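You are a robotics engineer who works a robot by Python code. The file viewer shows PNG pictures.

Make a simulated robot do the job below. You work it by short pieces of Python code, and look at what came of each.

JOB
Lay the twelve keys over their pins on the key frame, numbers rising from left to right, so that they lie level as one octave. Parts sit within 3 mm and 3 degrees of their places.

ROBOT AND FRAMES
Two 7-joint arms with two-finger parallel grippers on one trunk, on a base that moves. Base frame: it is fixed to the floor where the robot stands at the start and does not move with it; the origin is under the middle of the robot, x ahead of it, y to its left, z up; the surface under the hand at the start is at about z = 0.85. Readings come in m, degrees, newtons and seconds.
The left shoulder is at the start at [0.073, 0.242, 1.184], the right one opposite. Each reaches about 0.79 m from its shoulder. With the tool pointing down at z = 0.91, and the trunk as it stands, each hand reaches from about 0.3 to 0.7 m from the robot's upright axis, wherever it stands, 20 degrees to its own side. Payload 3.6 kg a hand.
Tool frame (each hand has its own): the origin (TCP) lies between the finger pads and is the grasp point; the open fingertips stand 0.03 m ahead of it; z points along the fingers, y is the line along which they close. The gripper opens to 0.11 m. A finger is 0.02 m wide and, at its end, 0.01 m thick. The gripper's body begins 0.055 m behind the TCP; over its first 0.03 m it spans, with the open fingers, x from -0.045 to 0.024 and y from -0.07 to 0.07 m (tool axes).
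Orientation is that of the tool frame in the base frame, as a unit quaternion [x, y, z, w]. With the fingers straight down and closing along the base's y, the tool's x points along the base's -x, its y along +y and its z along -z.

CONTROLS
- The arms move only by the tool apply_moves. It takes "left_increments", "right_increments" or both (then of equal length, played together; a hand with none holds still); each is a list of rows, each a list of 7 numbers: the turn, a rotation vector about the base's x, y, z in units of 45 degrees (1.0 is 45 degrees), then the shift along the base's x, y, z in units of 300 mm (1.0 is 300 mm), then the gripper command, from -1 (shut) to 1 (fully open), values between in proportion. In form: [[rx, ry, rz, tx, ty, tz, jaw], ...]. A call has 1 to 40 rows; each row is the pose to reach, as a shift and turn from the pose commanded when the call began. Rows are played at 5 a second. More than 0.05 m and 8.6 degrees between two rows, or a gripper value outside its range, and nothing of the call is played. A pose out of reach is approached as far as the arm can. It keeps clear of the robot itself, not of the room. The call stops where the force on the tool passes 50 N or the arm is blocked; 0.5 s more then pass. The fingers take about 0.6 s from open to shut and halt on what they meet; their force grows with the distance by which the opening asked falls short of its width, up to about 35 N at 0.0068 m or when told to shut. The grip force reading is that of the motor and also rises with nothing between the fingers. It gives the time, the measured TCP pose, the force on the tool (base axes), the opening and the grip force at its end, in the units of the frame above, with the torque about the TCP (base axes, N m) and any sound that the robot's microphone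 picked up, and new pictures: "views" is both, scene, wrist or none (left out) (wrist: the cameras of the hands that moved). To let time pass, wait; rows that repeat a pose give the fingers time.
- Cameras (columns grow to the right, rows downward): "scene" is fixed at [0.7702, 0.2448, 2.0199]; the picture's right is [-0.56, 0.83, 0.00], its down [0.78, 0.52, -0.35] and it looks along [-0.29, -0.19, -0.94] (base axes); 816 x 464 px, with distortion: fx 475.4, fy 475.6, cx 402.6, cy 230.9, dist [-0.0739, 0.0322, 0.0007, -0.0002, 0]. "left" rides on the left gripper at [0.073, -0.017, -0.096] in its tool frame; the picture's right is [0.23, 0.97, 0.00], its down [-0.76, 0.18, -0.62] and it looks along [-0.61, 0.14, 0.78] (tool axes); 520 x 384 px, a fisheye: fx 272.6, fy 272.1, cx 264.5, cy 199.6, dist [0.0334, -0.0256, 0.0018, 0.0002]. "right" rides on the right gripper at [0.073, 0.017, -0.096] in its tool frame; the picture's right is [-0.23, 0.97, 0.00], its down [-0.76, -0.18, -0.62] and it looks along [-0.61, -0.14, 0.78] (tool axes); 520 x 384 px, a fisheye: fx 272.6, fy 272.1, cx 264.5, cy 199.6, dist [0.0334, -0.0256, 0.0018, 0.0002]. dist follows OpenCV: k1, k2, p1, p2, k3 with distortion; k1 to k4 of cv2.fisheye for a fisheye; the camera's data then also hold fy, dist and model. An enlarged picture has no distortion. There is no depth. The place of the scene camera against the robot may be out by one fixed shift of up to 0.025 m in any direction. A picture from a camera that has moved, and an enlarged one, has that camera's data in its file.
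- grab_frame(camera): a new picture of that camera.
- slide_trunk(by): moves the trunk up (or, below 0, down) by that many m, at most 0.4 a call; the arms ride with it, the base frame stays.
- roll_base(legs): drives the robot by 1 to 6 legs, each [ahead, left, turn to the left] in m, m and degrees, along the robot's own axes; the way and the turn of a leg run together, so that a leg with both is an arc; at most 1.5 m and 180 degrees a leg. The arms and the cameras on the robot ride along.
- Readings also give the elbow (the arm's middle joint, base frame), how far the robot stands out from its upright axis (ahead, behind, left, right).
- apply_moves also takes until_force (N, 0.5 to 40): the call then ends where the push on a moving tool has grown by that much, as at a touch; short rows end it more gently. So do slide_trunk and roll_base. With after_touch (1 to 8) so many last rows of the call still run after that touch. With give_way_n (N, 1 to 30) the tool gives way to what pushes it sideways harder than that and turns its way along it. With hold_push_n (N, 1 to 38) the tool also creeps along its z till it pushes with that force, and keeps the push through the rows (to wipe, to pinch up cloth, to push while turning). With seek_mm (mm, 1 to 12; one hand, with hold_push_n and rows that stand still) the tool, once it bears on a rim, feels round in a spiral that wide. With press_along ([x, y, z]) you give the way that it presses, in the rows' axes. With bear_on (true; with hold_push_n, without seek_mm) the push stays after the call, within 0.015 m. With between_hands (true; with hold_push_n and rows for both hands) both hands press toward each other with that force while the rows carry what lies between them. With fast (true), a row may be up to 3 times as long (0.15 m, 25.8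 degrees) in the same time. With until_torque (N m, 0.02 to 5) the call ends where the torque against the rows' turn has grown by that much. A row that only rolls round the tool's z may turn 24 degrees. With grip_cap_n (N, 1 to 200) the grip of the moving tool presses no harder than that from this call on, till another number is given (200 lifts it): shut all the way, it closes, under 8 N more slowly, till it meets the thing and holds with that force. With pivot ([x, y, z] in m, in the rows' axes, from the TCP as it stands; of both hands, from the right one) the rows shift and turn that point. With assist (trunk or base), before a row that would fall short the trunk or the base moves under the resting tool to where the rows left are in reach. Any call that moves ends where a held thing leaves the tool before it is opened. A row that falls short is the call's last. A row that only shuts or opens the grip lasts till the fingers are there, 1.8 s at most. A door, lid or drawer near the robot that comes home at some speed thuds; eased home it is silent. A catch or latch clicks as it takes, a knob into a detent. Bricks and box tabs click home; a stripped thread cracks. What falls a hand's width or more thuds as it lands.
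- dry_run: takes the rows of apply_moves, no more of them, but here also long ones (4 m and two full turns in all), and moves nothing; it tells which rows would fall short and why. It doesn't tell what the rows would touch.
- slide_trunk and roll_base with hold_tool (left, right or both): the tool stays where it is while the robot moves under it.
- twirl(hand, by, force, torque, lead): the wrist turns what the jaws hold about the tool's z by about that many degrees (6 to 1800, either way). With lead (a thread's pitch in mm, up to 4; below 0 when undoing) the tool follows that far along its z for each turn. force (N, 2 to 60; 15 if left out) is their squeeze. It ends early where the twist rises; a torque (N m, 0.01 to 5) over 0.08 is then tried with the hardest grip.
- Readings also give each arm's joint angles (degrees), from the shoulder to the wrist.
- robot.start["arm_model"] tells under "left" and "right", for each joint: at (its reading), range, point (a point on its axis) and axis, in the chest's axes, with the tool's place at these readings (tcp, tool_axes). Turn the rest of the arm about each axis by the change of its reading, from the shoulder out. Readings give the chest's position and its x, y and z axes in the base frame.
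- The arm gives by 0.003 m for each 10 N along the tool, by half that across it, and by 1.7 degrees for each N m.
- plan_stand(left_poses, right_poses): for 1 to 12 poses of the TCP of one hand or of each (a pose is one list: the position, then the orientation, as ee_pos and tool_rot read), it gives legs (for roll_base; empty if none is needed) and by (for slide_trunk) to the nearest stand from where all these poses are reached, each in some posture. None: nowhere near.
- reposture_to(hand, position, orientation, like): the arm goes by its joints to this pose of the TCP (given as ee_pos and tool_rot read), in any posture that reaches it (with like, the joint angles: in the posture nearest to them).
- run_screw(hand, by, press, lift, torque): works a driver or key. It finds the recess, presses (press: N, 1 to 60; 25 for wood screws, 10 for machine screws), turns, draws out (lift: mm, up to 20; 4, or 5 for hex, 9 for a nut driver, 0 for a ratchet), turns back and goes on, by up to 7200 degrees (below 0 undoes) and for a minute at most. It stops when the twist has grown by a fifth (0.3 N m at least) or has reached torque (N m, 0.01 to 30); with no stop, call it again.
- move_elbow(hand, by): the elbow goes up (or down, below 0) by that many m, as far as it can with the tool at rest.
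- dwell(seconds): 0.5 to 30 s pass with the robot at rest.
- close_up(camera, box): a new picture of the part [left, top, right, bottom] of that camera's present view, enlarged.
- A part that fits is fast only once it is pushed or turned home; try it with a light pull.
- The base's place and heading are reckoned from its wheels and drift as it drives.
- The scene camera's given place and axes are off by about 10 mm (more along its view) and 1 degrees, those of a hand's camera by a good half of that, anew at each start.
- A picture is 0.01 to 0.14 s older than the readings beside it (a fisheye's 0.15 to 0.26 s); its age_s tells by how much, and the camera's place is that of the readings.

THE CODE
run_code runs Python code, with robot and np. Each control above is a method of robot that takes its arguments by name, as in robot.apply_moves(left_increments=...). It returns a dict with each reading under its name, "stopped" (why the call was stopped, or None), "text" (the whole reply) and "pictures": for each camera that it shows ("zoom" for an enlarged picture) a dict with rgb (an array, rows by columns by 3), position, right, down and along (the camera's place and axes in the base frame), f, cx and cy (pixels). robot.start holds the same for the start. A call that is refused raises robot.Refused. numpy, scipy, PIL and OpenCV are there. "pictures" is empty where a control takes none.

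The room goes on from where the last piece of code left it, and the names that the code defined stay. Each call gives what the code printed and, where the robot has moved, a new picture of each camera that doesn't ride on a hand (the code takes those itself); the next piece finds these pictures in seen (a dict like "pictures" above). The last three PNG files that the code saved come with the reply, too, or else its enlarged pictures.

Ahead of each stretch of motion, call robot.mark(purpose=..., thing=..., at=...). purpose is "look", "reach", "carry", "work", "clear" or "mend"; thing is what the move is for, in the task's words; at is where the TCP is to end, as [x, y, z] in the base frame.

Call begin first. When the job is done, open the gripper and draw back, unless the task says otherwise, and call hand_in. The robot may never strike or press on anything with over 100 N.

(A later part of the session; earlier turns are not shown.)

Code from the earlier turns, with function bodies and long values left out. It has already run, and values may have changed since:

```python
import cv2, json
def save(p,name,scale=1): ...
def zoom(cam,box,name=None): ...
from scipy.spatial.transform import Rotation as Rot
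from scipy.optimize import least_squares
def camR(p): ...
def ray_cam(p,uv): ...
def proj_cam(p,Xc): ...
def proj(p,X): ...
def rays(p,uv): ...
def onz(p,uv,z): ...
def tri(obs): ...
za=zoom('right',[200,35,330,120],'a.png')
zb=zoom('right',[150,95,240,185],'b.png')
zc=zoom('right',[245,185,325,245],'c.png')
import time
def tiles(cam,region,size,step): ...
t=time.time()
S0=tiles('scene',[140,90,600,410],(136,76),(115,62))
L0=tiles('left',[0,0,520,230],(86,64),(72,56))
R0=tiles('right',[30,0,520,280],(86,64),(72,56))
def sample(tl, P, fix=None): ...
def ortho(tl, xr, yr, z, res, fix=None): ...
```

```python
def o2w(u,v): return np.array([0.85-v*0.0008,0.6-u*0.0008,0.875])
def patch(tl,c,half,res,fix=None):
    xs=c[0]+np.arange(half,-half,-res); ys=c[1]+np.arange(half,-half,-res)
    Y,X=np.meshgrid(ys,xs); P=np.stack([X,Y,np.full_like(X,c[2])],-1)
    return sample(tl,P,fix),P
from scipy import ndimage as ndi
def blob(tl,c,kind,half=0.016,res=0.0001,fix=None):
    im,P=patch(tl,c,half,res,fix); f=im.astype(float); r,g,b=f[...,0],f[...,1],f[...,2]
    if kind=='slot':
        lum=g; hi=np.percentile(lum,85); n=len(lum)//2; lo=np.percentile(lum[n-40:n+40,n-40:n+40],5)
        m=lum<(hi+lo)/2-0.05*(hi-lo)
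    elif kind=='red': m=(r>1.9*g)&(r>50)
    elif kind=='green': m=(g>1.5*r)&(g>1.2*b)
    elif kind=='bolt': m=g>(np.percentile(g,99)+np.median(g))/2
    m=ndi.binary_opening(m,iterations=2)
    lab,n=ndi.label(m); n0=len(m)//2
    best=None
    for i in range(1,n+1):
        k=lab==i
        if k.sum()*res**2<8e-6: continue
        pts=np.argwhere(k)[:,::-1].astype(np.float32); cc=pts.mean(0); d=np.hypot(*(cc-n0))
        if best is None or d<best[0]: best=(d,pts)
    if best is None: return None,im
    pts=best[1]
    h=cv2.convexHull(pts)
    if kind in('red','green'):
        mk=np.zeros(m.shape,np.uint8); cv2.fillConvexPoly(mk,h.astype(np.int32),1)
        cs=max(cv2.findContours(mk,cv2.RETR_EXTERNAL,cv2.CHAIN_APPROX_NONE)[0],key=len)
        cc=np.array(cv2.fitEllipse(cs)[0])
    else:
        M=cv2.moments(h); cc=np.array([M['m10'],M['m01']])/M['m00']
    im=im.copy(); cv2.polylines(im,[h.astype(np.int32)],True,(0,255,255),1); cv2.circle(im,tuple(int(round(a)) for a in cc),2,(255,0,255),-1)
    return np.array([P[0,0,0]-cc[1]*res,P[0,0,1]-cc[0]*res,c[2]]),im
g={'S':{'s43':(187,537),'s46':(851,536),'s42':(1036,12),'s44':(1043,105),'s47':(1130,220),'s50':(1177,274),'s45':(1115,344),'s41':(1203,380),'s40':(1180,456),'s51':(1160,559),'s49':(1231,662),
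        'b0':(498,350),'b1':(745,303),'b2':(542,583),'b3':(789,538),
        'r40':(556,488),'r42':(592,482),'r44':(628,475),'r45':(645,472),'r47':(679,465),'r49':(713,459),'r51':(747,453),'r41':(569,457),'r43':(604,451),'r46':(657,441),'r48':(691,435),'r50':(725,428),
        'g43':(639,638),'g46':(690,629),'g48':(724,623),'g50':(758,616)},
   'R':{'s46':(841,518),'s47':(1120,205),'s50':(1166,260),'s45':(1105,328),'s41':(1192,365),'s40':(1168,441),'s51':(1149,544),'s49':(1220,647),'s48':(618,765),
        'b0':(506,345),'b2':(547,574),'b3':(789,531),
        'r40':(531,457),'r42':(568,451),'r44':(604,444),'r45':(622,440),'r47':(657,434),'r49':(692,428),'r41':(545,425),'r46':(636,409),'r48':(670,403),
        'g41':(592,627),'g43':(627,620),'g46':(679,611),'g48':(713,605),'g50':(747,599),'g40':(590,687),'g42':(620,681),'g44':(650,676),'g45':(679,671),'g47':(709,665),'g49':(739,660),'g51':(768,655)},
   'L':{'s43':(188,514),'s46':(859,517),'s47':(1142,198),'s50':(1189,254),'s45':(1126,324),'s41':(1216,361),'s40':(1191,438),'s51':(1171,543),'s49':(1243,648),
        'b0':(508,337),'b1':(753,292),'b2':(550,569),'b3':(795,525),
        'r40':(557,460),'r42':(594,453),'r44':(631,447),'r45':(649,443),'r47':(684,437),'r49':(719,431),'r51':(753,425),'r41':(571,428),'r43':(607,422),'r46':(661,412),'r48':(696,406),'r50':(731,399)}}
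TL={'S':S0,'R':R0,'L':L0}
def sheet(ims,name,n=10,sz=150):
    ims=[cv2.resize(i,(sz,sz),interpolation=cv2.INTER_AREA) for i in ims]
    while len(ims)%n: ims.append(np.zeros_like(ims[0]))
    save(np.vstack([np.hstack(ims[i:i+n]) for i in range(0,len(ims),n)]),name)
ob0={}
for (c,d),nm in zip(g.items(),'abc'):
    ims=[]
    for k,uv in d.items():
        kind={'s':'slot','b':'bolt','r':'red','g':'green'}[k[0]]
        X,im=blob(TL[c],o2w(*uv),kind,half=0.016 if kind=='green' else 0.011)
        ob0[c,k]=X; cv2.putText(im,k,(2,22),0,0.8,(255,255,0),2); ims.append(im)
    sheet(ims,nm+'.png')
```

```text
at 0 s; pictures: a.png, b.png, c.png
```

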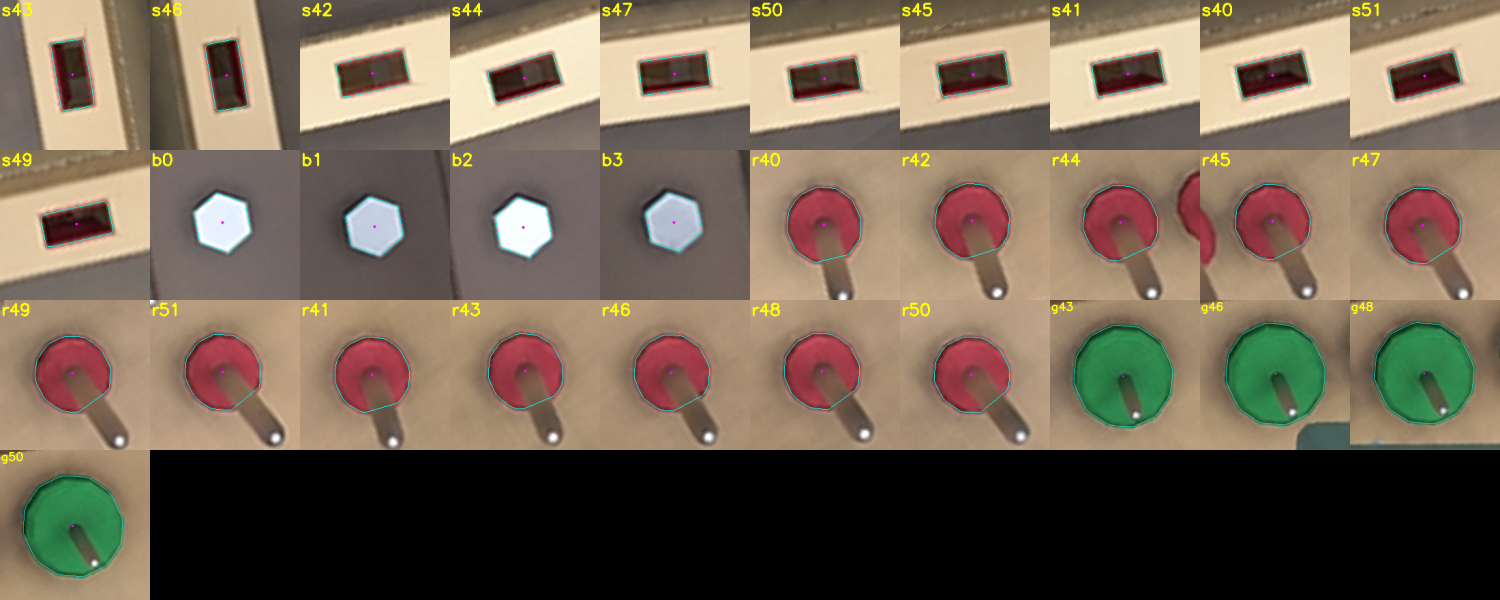

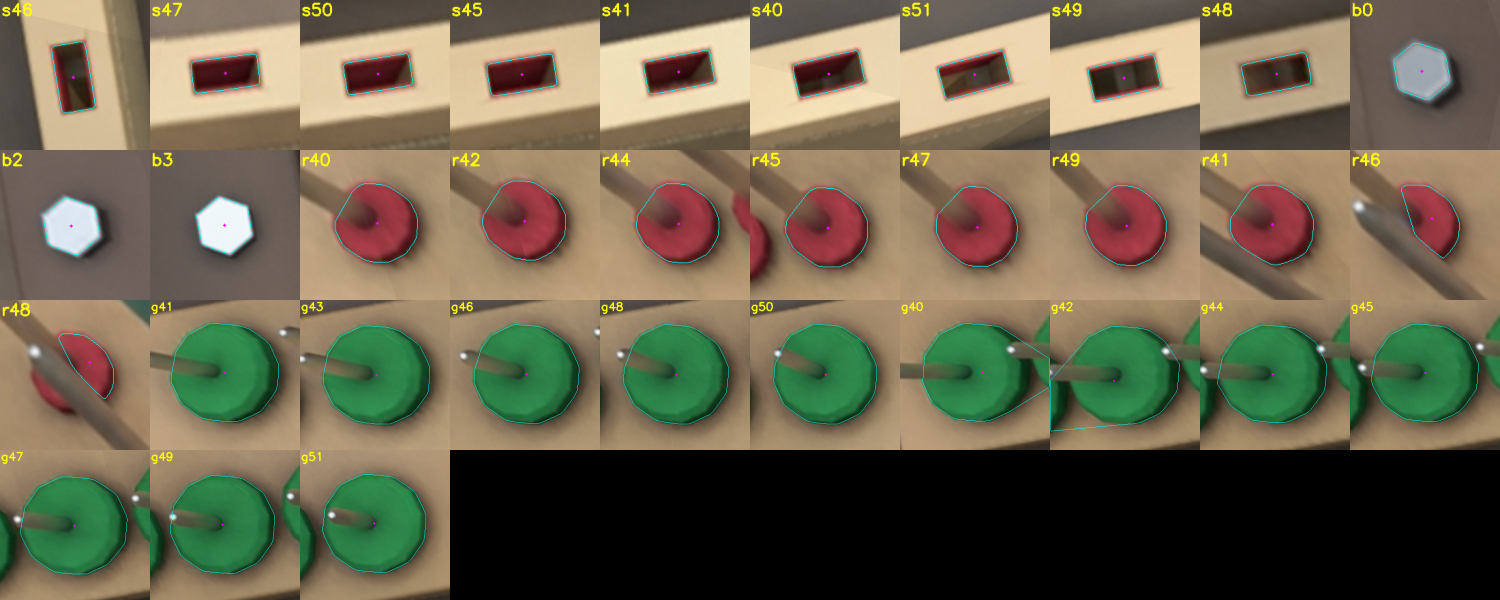

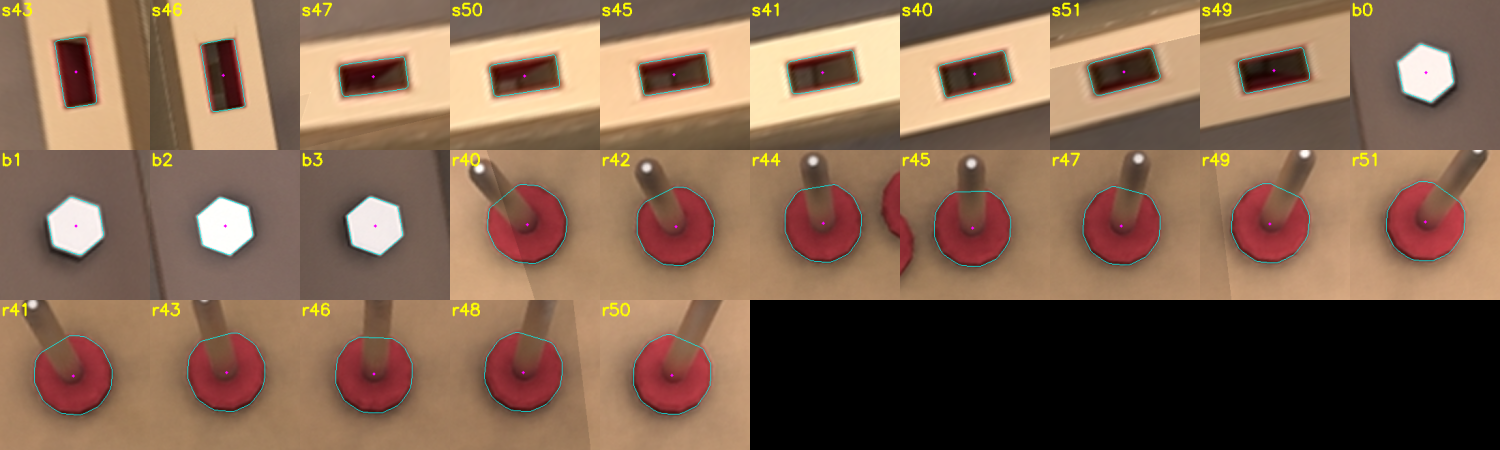

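```python
for bad in [('R','g40'),('R','g42'),('R','r46'),('R','r48')]: ob0.pop(bad,None)
OBS=[]  # (cam id, nominal position, nominal R, name, ray in cam frame, sigma(rad), view id)
def addobs(c,z,name,Xnom,sig,view):
    Rn=camR(z); d=(Xnom-z['position'])@Rn; OBS.append((c,np.array(z['position']),Rn,name,d/np.linalg.norm(d),sig,view))
for (c,k),X in ob0.items():
    z=TL[c][0]; dist=np.linalg.norm(X-z['position'])
    addobs(c,z,k,X,(0.00012 if k[0] in 'sb' else 0.00025)/dist,c+'0')
names=sorted({o[3] for o in OBS})
def BA():
    names=sorted({o[3] for o in OBS}); idx={n:i for i,n in enumerate(names)}
    zc={'s':0,'b':1,'r':2,'g':3}
    def unpack(x): return {'S':x[0:6],'L':x[6:12],'R':x[12:18]},x[18:22],x[22:].reshape(-1,2)
    x0=np.r_[np.zeros(18),[0.88,0.865,0.9,0.885],np.zeros(2*len(names))]
    for o in OBS:
        d=o[2]@o[4]; x0[22+2*idx[o[3]]:24+2*idx[o[3]]]=(o[1]+d*(0.88-o[1][2])/d[2])[:2]
    def res(x):
        cam,zs,xy=unpack(x); r=[]
        dR={c:Rot.from_rotvec(v[3:]).as_matrix() for c,v in cam.items()}
        for c,p,Rn,n,d,s,v in OBS:
            X=np.r_[xy[idx[n]],zs[zc[n[0]]]]
            e=((X-p)@Rn-cam[c][:3])@dR[c]; e/=np.linalg.norm(e); r.append((e-d)/s)
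        r.append(cam['S'][:3]/0.015); r.append(cam['S'][3:]/0.012)
        for c in 'LR': r.append(cam[c][:3]/0.003); r.append(cam[c][3:]/0.006)
        return np.concatenate(r)
    s=least_squares(res,x0,x_scale=1e-3)
    cam,zs,xy=unpack(s.x)
    C=np.linalg.inv(s.jac.T@s.jac)
    return cam,zs,{n:np.r_[xy[i],zs[zc[n[0]]]] for n,i in idx.items()},s,np.sqrt(np.diag(C))
CAM,zs,PT,s,sd=BA()
print(CAM,zs,np.sqrt(np.mean(s.fun**2)),sd[:24])
for n in PT: print(n,PT[n])
```

```text
{'S': array([-0.0212,  0.014 ,  0.0125,  0.0063,  0.0128,  0.0036]), 'L': array([ 0.0026, -0.0019,  0.001 ,  0.0002,  0.0033,  0.0019]), 'R': array([-0.0016,  0.0025, -0.0014, -0.0023, -0.0006, -0.002 ])} [0.887  0.8732 0.8973 0.886 ] 0.2575308586542588 [0.0033 0.0035 0.0098 0.001  0.0019 0.0036 0.0025 0.0022 0.0021 0.0007 0.0024 0.003  0.0026 0.0022 0.0021 0.0007 0.0025 0.003  0.0051 0.0052 0.005  0.0051
 0.0034 0.0035]
b0 [0.5787 0.1975 0.8732]
b1 [0.614  0.0018 0.8732]
b2 [0.3927 0.1639 0.8732]
b3 [ 0.428  -0.0319  0.8732]
g41 [0.3487 0.1168 0.886 ]
g43 [0.3537 0.0892 0.886 ]
g44 [0.3102 0.0719 0.886 ]
g45 [0.3144 0.0488 0.886 ]
g46 [0.3609 0.0487 0.886 ]
g47 [0.3186 0.0257 0.886 ]
g48 [0.3656 0.0223 0.886 ]
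g49 [0.3227 0.0026 0.886 ]
g50 [ 0.3704 -0.0041  0.886 ]
g51 [ 0.3269 -0.0204  0.886 ]
r40 [0.4754 0.1539 0.8973]
r41 [0.4994 0.1439 0.8973]
r42 [0.4804 0.1262 0.8973]
r43 [0.5044 0.1163 0.8973]
r44 [0.4854 0.0986 0.8973]
r45 [0.4878 0.0851 0.8973]
r46 [0.5117 0.0758 0.8973]
r47 [0.4925 0.0588 0.8973]
r48 [0.5164 0.0495 0.8973]
r49 [0.4973 0.0325 0.8973]
r50 [0.5212 0.0232 0.8973]
r51 [0.502  0.0062 0.8973]
s40 [ 0.4943 -0.3334  0.887 ]
s41 [ 0.5539 -0.3522  0.887 ]
s42 [ 0.8417 -0.2225  0.887 ]
s43 [0.4358 0.4426 0.887 ]
s44 [ 0.7686 -0.2279  0.887 ]
s45 [ 0.5823 -0.2831  0.887 ]
s46 [ 0.4332 -0.0774  0.887 ]
s47 [ 0.679  -0.2952  0.887 ]
s48 [0.2408 0.0953 0.887 ]
s49 [ 0.3328 -0.3734  0.887 ]
s50 [ 0.636  -0.3317  0.887 ]
s51 [ 0.4136 -0.3179  0.887 ]
at 0 s; pictures: none, as the robot has not moved
```

```python
def mkfix(c):
    def fix(z):
        v=CAM[c]; Rn=camR(z); Rt=Rn@Rot.from_rotvec(v[3:]).as_matrix()
        q=dict(z); q['position']=z['position']+Rn@v[:3]; q['right'],q['down'],q['along']=Rt.T; return q
    return fix
FX={c:mkfix(c) for c in 'SLR'}
def plane(tl,fix,O,ex,ey,xr,yr,res):
    # picture right = ex, picture up = ey
    a=np.arange(xr[0],xr[1],res); b=np.arange(yr[1],yr[0],-res); A,B=np.meshgrid(a,b)
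    return sample(tl,O+A[...,None]*np.array(ex)+B[...,None]*np.array(ey),fix)
def grid(im,xr,yr,res,step=0.01,lab=True):
    im=im.copy()
    for a in np.arange(np.ceil(xr[0]/step)*step,xr[1],step):
        u=int(round((a-xr[0])/res)); im[:8,max(u,0):u+1]=(0,255,255); im[-8:,max(u,0):u+1]=(0,255,255)
        if lab and round(a/step)%2==0: cv2.putText(im,str(int(round(a*1000))),(u-12,20),0,0.4,(0,255,255),1)
    for b in np.arange(np.ceil(yr[0]/step)*step,yr[1],step):
        v=int(round((yr[1]-b)/res)); im[v:v+1,:8]=(0,255,255); im[v:v+1,-8:]=(0,255,255)
        if lab: cv2.putText(im,str(int(round(b*1000))),(10,v+4),0,0.4,(0,255,255),1)
    return im
# rough rear direction of keys from first ortho
rear={43:(153,313),46:(810,313),44:(797,179),47:(1379,185),50:(1397,237),45:(860,387),41:(976,422),40:(929,513),51:(1402,491),49:(1475,604)}
YAW={}
for k,uv in rear.items():
    d=o2w(*uv)-o2w(*g['S']['s%d'%k]); YAW[k]=np.degrees(np.arctan2(d[1],d[0]))
YAW[42]=-78; YAW[48]=-79.5
print(YAW)
def kax(yaw):
    a=np.radians(yaw); return np.array([np.cos(a),np.sin(a),0]),np.array([-np.sin(a),np.cos(a),0])
ims=[]
for k,c in [(51,'S'),(51,'R'),(51,'L'),(46,'S'),(46,'R'),(46,'L')]:
    ex,ey=kax(YAW[k]); O=PT['s%d'%k].copy(); O[2]-=0.004
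    xr=(-0.22,0.22);yr=(-0.025,0.025)
    ims.append(grid(plane(TL[c],FX[c],O,ex,ey,xr,yr,0.00028),xr,yr,0.00028))
save(np.vstack(ims),'a.png')
```

```text
{43: np.float64(8.630801788548442), 46: np.float64(10.417855749266701), 44: np.float64(106.74197038529313), 47: np.float64(-81.99879681986182), 50: np.float64(-80.45323307859618), 45: np.float64(99.57159565375665), 41: np.float64(100.48243839755993), 40: np.float64(102.7943993907652), 51: np.float64(-74.30507585657999), 49: np.float64(-76.62866803010807), 42: -78, 48: -79.5}
at 0 s; pictures: a.png
```

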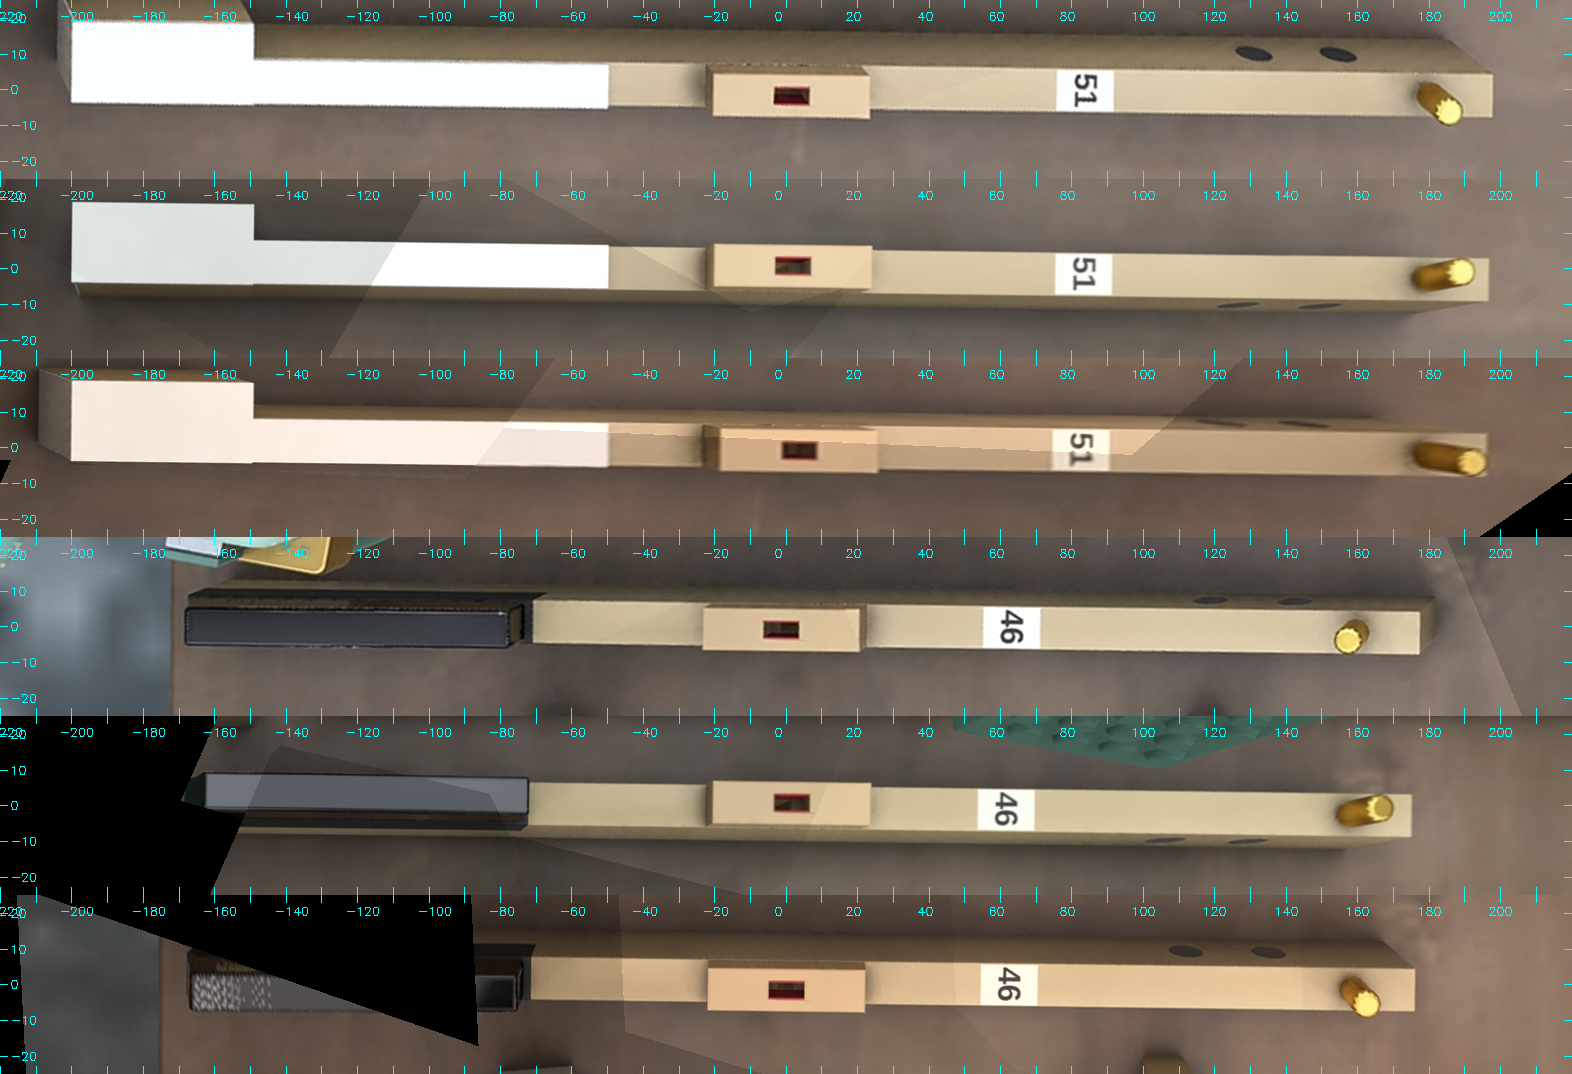

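```python
def refine_yaw(k,c='S',tl=None,fix=None,O=None,yaw=None,zoff=-0.006):
    tl=tl or TL[c]; fix=fix or FX[c]; O=(PT['s%d'%k] if O is None else O).copy(); O[2]+=zoff; yaw=YAW[k] if yaw is None else yaw
    ex,ey=kax(yaw); res=0.0001
    u=0.062 if k in BLACK else 0.083
    im=plane(tl,fix,O,ex,ey,(u-0.015,u+0.015),(-0.015,0.015),res)
    return im
BLACK=[41,43,46,48,50]
YAW[51]-=0.42; YAW[46]-=0.58
ims=[]
for k,c,sg in [(51,'S',1),(46,'L',1),(43,'L',-1),(47,'R',-1),(50,'R',-1),(45,'R',1)]:
    ex,ey=kax(YAW[k]); O=PT['s%d'%k].copy()+ey*sg*0.0061
    xr=(-0.22,0.22);yr=(-0.04,0.02)
    ims.append(grid(plane(TL[c],FX[c],O,ex,[0,0,1],xr,yr,0.00028),xr,yr,0.00028))
save(np.vstack(ims),'a.png')
fy=np.degrees(np.arctan2(*(PT['r40']-PT['r51'])[[1,0]]))-90; print(fy)
ex,ey=kax(fy)
ims=[]
for n,c in [('r45','R'),('r46','R'),('g45','R'),('g46','R'),('r45','S'),('r45','L')]:
    xr=(-0.11,0.11);yr=(-0.005,0.04)
    ims.append(grid(plane(TL[c],FX[c],PT[n],-ey,[0,0,1],xr,yr,0.00022),xr,yr,0.00022))
save(np.vstack(ims),'b.png')
```

```text
10.228346221254839
at 0 s; pictures: a.png, b.png
```

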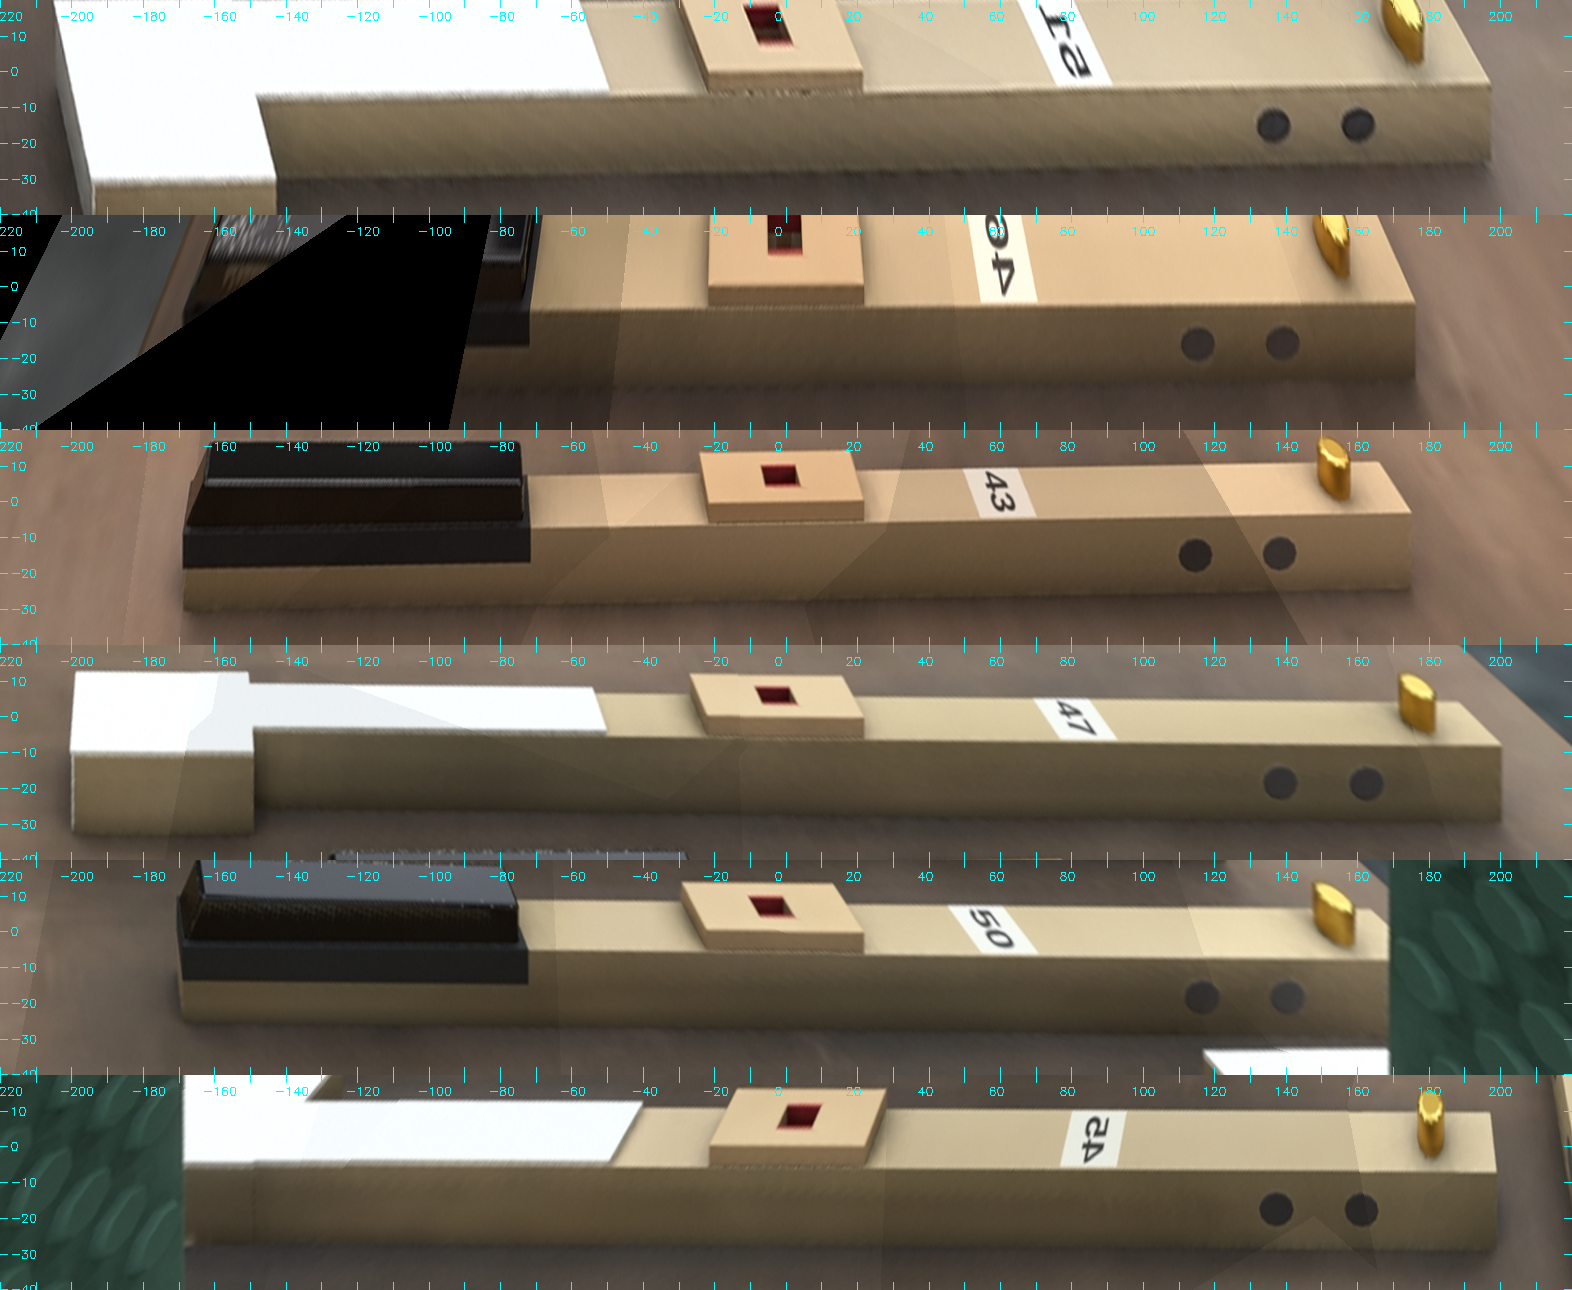

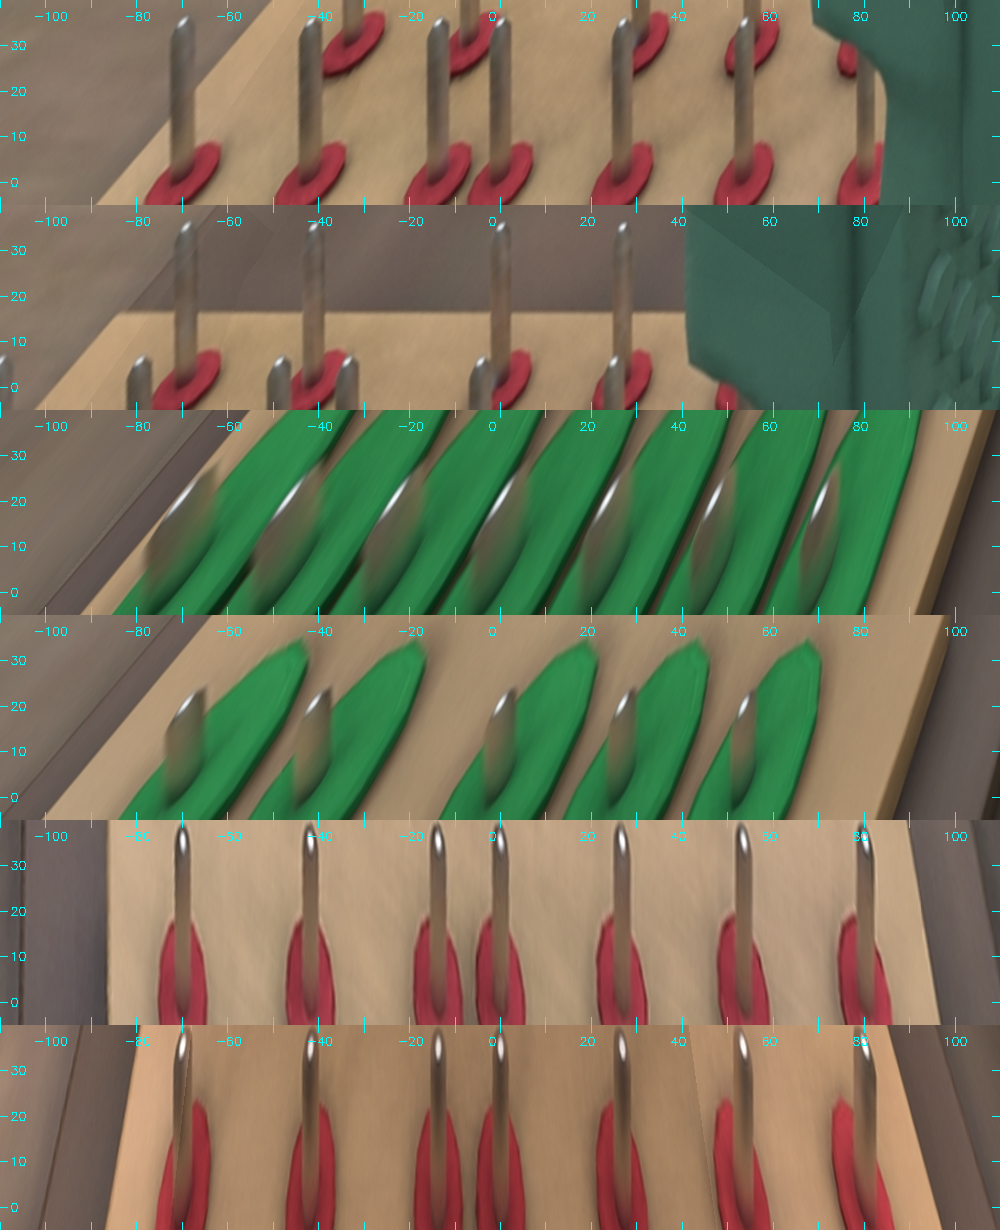

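```python
zf1=zoom('right',[110,155,190,235],'a.png'); zf2=zoom('right',[360,110,440,190],'b.png')
zf3=zoom('scene',[300,60,400,145],'c.png')
def Rtool(yaw,pitch=0):
    # yaw: heading of the tool's -x (deg); pitch>0 lifts the -x side
    return Rot.from_euler('z',yaw,degrees=True)*Rot.from_euler('y',-pitch,degrees=True)*Rot.from_quat([0,1,0,0])
def pose(p,yaw): return list(map(float,np.r_[p,Rtool(yaw).as_quat()]))
for k in range(40,52):
    p=PT['s%d'%k]+[0,0,0.022]
    for h in (['right'] if k not in(43,48) else ['left','right']):
        for yw in (YAW[k],YAW[k]+180):
            try: r=robot.plan_stand(**{h+'_poses':[pose(p,yw)]}); print(k,h,round(yw),r['text'])
            except robot.Refused as e: print(k,h,e)
```

```text
40 right 103 legs: []
by: 0.0
40 right 283 legs: []
by: 0.0
41 right 100 legs: []
by: -0.1
41 right 280 legs: []
by: -0.1
42 right -78 legs: [[0.15, -0.225, 0.0], [0.0, 0.0, 60.0]]
by: 0.0
42 right 102 legs: [[0.15, -0.225, 0.0], [0.0, 0.0, 60.0]]
by: 0.0
43 left 9 legs: []
by: 0.0
43 left 189 legs: []
by: 0.0
43 right 9 legs: [[0.0, 0.375, 0.0]]
by: 0.0
43 right 189 legs: [[0.0, 0.375, 0.0]]
by: 0.0
44 right 107 legs: [[0.15, -0.225, 0.0], [0.0, 0.0, 30.0]]
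by: 0.0
44 right 287 legs: [[0.15, -0.225, 0.0], [0.0, 0.0, 30.0]]
by: 0.0
45 right 100 legs: []
by: -0.1
45 right 280 legs: []
by: -0.1
46 right 10 legs: []
by: 0.0
46 right 190 legs: []
by: 0.0
47 right -82 legs: [[0.075, -0.075, 0.0], [0.0, 0.0, 15.0]]
by: 0.0
47 right 98 legs: [[0.075, -0.075, 0.0], [0.0, 0.0, 15.0]]
by: 0.0
48 left -80 legs: []
by: 0.1
48 left 100 legs: [[-0.075, 0.0, 0.0]]
by: 0.0
48 right -80 legs: []
by: 0.0
48 right 100 legs: []
by: 0.0
49 right -77 legs: []
by: 0.0
49 right 103 legs: []
by: 0.0
50 right -80 legs: [[0.0, 0.0, 15.0]]
by: -0.1
50 right 100 legs: [[0.0, 0.0, 15.0]]
by: -0.1
51 right -75 legs: []
by: 0.0
51 right 105 legs: []
by: 0.0
at 0 s; pictures: scene, a.png, b.png, c.png
```

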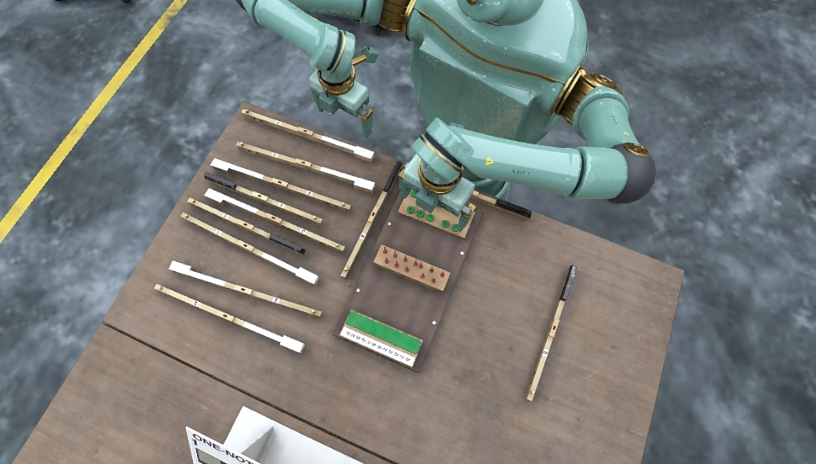

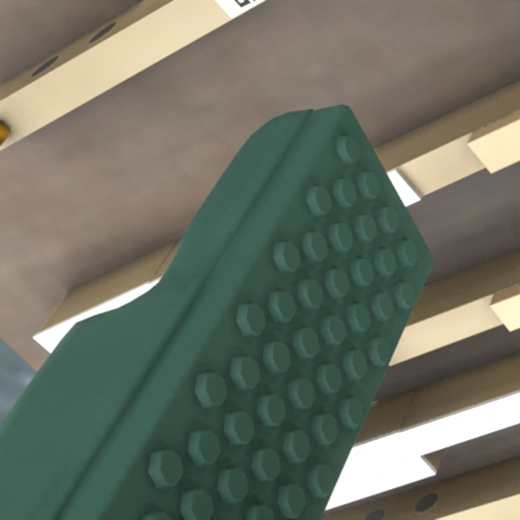

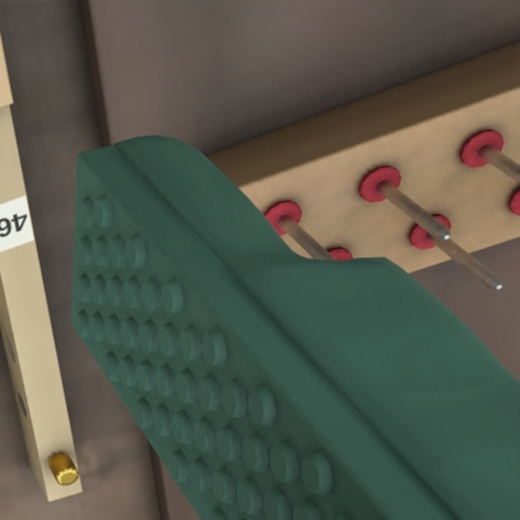

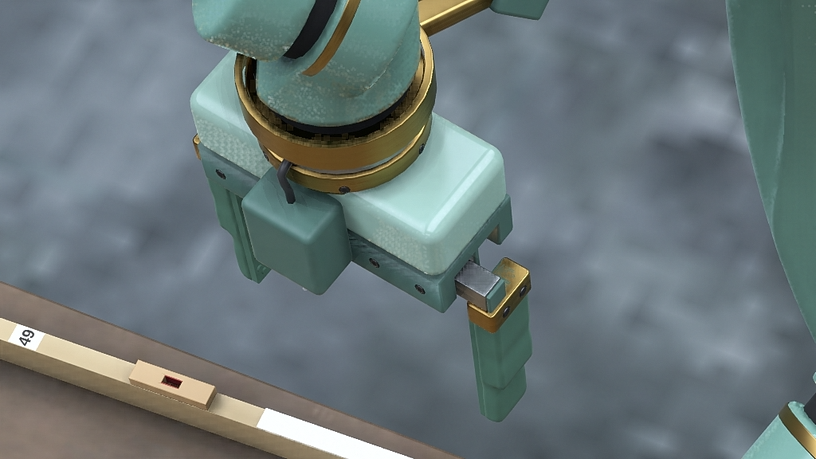

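```python
st=robot.start
def tool(st,h): return np.array(st[h+'_ee_pos']),Rot.from_quat(st[h+'_tool_rot']).as_matrix()
ims=[]
for h,c in(('right','R'),('left','L')):
    p,Rt=tool(st,h); z=TL[c][0]
    print(h,(z['position']-p)@Rt, Rt.T@camR(z), (FX[c](z)['position']-p)@Rt)
    row=[]
    for sg in(-1,1):
        xr=(-0.02,0.02);yr=(-0.04,0.02)
        row.append(grid(plane(TL[c],FX[c],p+Rt[:,1]*sg*0.055,Rt[:,0],-Rt[:,2],xr,yr,0.0001),xr,yr,0.0001,0.005))
    ims+=row
save(np.hstack(ims),'a.png')
def rows_to(st,h,p1,R1,jaw,n=None):
    p0,R0=tool(st,h); rv=(R1*Rot.from_matrix(R0).inv()).as_rotvec()
    return [list(map(float,np.r_[np.degrees(rv)/45,(np.array(p1)-p0)/0.3,jaw]))]
for k,yw in[(46,10),(49,-77),(49,103),(45,-80),(47,-82),(44,-73),(42,-78),(48,-80),(48,100)]:
    r=robot.dry_run(right_increments=rows_to(st,'right',PT['s%d'%k]+[0,0,0.022],Rtool(yw),0))
    print(k,yw,r['text'], [a for a in r])
```

```text
right [ 0.0714  0.0162 -0.0955] [[-0.2275 -0.7633 -0.6047]
 [ 0.9738 -0.1782 -0.1414]
 [ 0.0001 -0.621   0.7838]] [ 0.0707  0.0144 -0.0981]
left [ 0.0701 -0.0164 -0.0972] [[ 0.2262 -0.7633 -0.6052]
 [ 0.9741  0.1779  0.1397]
 [ 0.001  -0.6211  0.7837]] [ 0.0716 -0.014  -0.0952]
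46 10 every row is in reach ['stopped', 'text', 'every row is in reach', 'pictures']
49 -77 every row is in reach ['stopped', 'text', 'every row is in reach', 'pictures']
49 103 right hand would fall short: row 1 (row 1: joint 7 at its end (1 is at the shoulder); short by 0.219 m and 74.0 degrees; another posture of the arm reaches the last pose; with assist the robot looks for a place from which the rows are in reach) ['stopped', 'text', 'right hand would fall short', 'pictures']
45 -80 every row is in reach ['stopped', 'text', 'every row is in reach', 'pictures']
47 -82 right hand would fall short: row 1 (row 1: the arm is stretched; short by 0.013 m and 2.0 degrees; the last pose is in reach with the trunk moved by -0.15 m; with assist the robot looks for a place from which the rows are in reach) ['stopped', 'text', 'right hand would fall short', 'pictures']
44 -73 right hand would fall short: row 1 (row 1: the arm is stretched; short by 0.11 m and 17.0 degrees; no clear posture reaches the last pose from here; it does with the base 0.1 m ahead and 0.0 to the left and the trunk moved by -0.15; with assist the robot looks for a place from which the rows are in reach) ['stopped', 'text', 'right hand would fall short', 'pictures']
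42 -78 right hand would fall short: row 1 (row 1: the arm is stretched; short by 0.187 m and 27.0 degrees; no clear posture reaches the last pose from here; it does with the base 0.2 m ahead and 0.0 to the left and the trunk moved by -0.15; with assist the robot looks for a place from which the rows are in reach) ['stopped', 'text', 'right hand would fall short', 'pictures']
48 -80 right hand would fall short: row 1 (row 1: the arm would meet the robot's body; short by 0.082 m and 17.0 degrees; another posture of the arm reaches the last pose; with assist the robot looks for a place from which the rows are in reach) ['stopped', 'text', 'right hand would fall short', 'pictures']
48 100 right hand would fall short: row 1 (row 1: the arm would meet the robot's body; short by 0.083 m and 22.0 degrees; another posture of the arm reaches the last pose; with assist the robot looks for a place from which the rows are in reach) ['stopped', 'text', 'right hand would fall short', 'pictures']
at 0 s; pictures: scene, a.png
```

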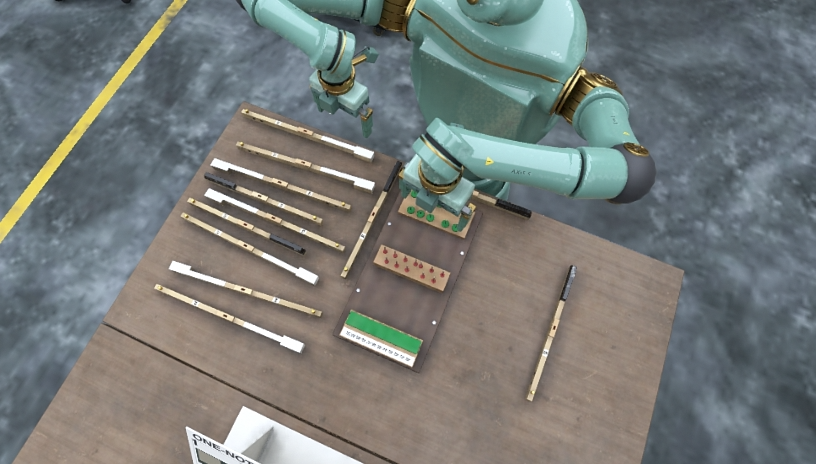

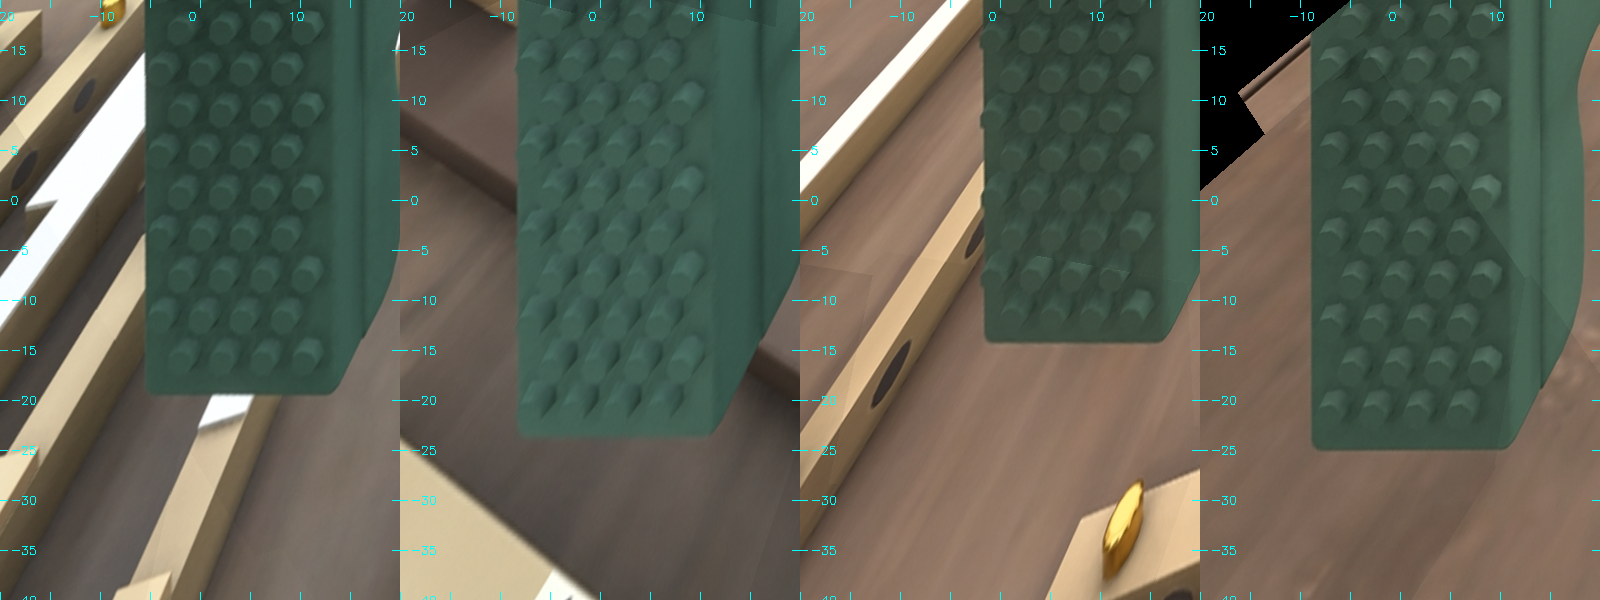

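```python
zoom('scene',[330,0,690,260],'a.png')
zoom('scene',[440,150,576,226],'b.png')
zoom('right',[300,0,480,60],'c.png')
fs=FX['S'](robot.start['pictures']['scene'])
print(onz(fs,[(243,101),(683,270),(105,323),(530,214)],0.859))
```

```text
[[ 0.3404 -0.6024  0.859 ]
 [ 0.112   0.6642  0.859 ]
 [ 1.0232 -0.469   0.859 ]
 [ 0.196   0.2579  0.859 ]]
at 0 s; pictures: a.png, b.png, c.png
```

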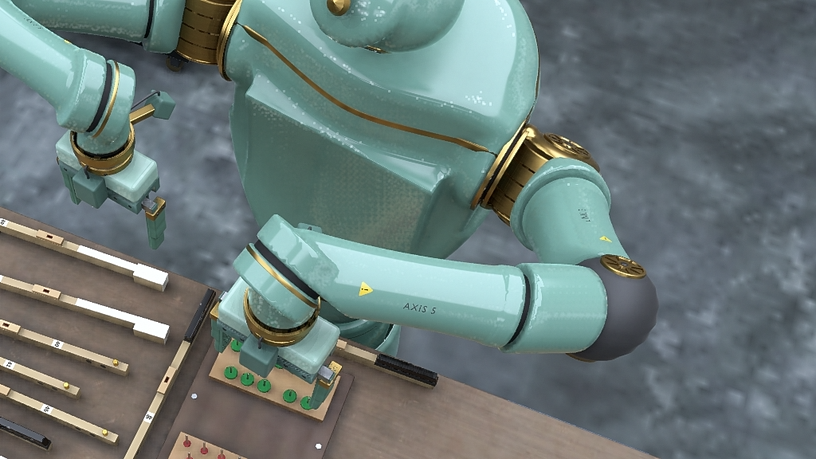

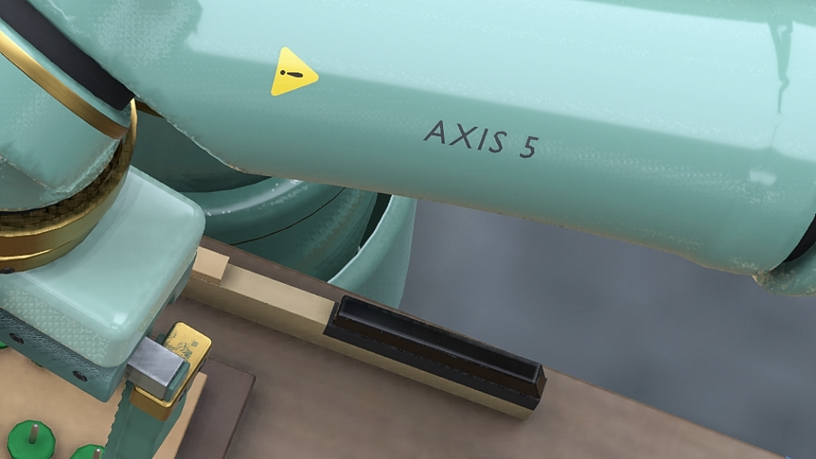

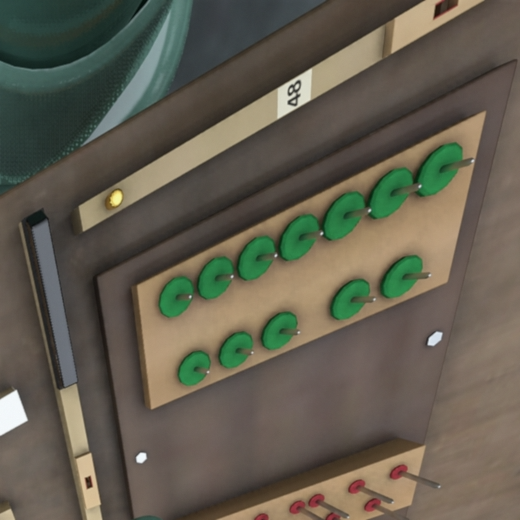

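```python
AM=robot.start['arm_model']
def fk(h,q,full=False):
    m=AM[h]; R=np.eye(3); t=np.zeros(3); pts=[]; axs=[]
    for i in range(7):
        a=np.array(m['axis'][i]); a=a/np.linalg.norm(a); p=np.array(m['point'][i])
        pts.append(R@p+t); axs.append(R@a)
        Ri=Rot.from_rotvec(a*np.radians(q[i]-m['at'][i])).as_matrix()
        t=R@(p-Ri@p)+t; R=R@Ri
    T=R@np.array(m['tcp'])+t; A=R@np.array(m['tool_axes']).T
    return (T,A,np.array(pts),np.array(axs)) if full else (T,A)
def chest(st): return np.array(st['chest position']),np.array(st['chest axes']).T
cp,cR=chest(st)
for h in('left','right'):
    T,A=fk(h,st[h+'_joint angles']); print(cp+cR@T,(cR@A).round(3))
gp=lambda k,yw: pose(PT['s%d'%k]+[0,0,0.022],yw)
fp=[pose(PT['r40']+[0,0,0.05],190),pose(PT['r51']+[0,0,0.05],190),pose(PT['r40']+[0,0,0.11],190)]
for ks in ([42,44],[42,44,47,50],[42,44,47,50,45,41,40],[42,44,47,50,45,41,40,51,49],[47,50,45,41,40,51,49,46],[42,44,48]):
    print(ks,robot.plan_stand(right_poses=[gp(k,-80) for k in ks]+fp)['text'].replace('\n',' '))
print(robot.plan_stand(left_poses=[gp(42,-80),gp(44,-80)]+fp)['text'])
print(robot.plan_stand(left_poses=[gp(48,-80),gp(43,10)]+fp)['text'])
for yw in(-80,100):
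    print(robot.dry_run(left_increments=rows_to(st,'left',PT['s48']+[0,0,0.022],Rtool(yw),0))['text'])
for yw in(9,-100):
    print(robot.dry_run(left_increments=rows_to(st,'left',PT['s43']+[0,0,0.022],Rtool(yw),0))['text'])
```

```text
[0.4642 0.0969 1.2154] [[-1.    -0.002  0.001]
 [-0.002  1.     0.001]
 [-0.001  0.001 -1.   ]]
[ 0.3666 -0.1864  1.1511] [[-1.    -0.001 -0.001]
 [-0.001  1.     0.   ]
 [ 0.001  0.    -1.   ]]
[42, 44] legs: [[0.15, -0.225, 0.0], [0.0, 0.0, 60.0]] by: 0.0
[42, 44, 47, 50] legs: [[0.15, -0.225, 0.0], [0.0, 0.0, 60.0]] by: 0.0
[42, 44, 47, 50, 45, 41, 40] legs: [[0.075, -0.075, 0.0], [0.0, 0.0, 60.0]] by: 0.1
[42, 44, 47, 50, 45, 41, 40, 51, 49] legs: [[0.075, -0.075, 0.0], [0.0, 0.0, 60.0]] by: 0.1
[47, 50, 45, 41, 40, 51, 49, 46] legs: [[0.075, 0.075, 0.0], [0.0, 0.0, 15.0]] by: 0.0
[42, 44, 48] legs: [[0.15, -0.225, 0.0], [0.0, 0.0, 60.0]] by: 0.0
legs: [[0.15, -0.3, 0.0], [0.0, 0.0, -60.0]]
by: 0.0
legs: [[0.0, 0.0, -15.0]]
by: 0.1
left hand would fall short: row 1 (row 1: joint 4 at its end (1 is at the shoulder); short by 0.01 m and 2.0 degrees; the last pose is in reach with the trunk moved by 0.05 m; with assist the robot looks for a place from which the rows are in reach)
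left hand would fall short: row 1 (row 1: joint 3, 4, 7 at its end (1 is at the shoulder); short by 0.061 m and 16.0 degrees; the last pose is in reach with the trunk moved by 0.05 m; with assist the robot looks for a place from which the rows are in reach)
every row is in reach
every row is in reach
at 0 s; pictures: scene
```

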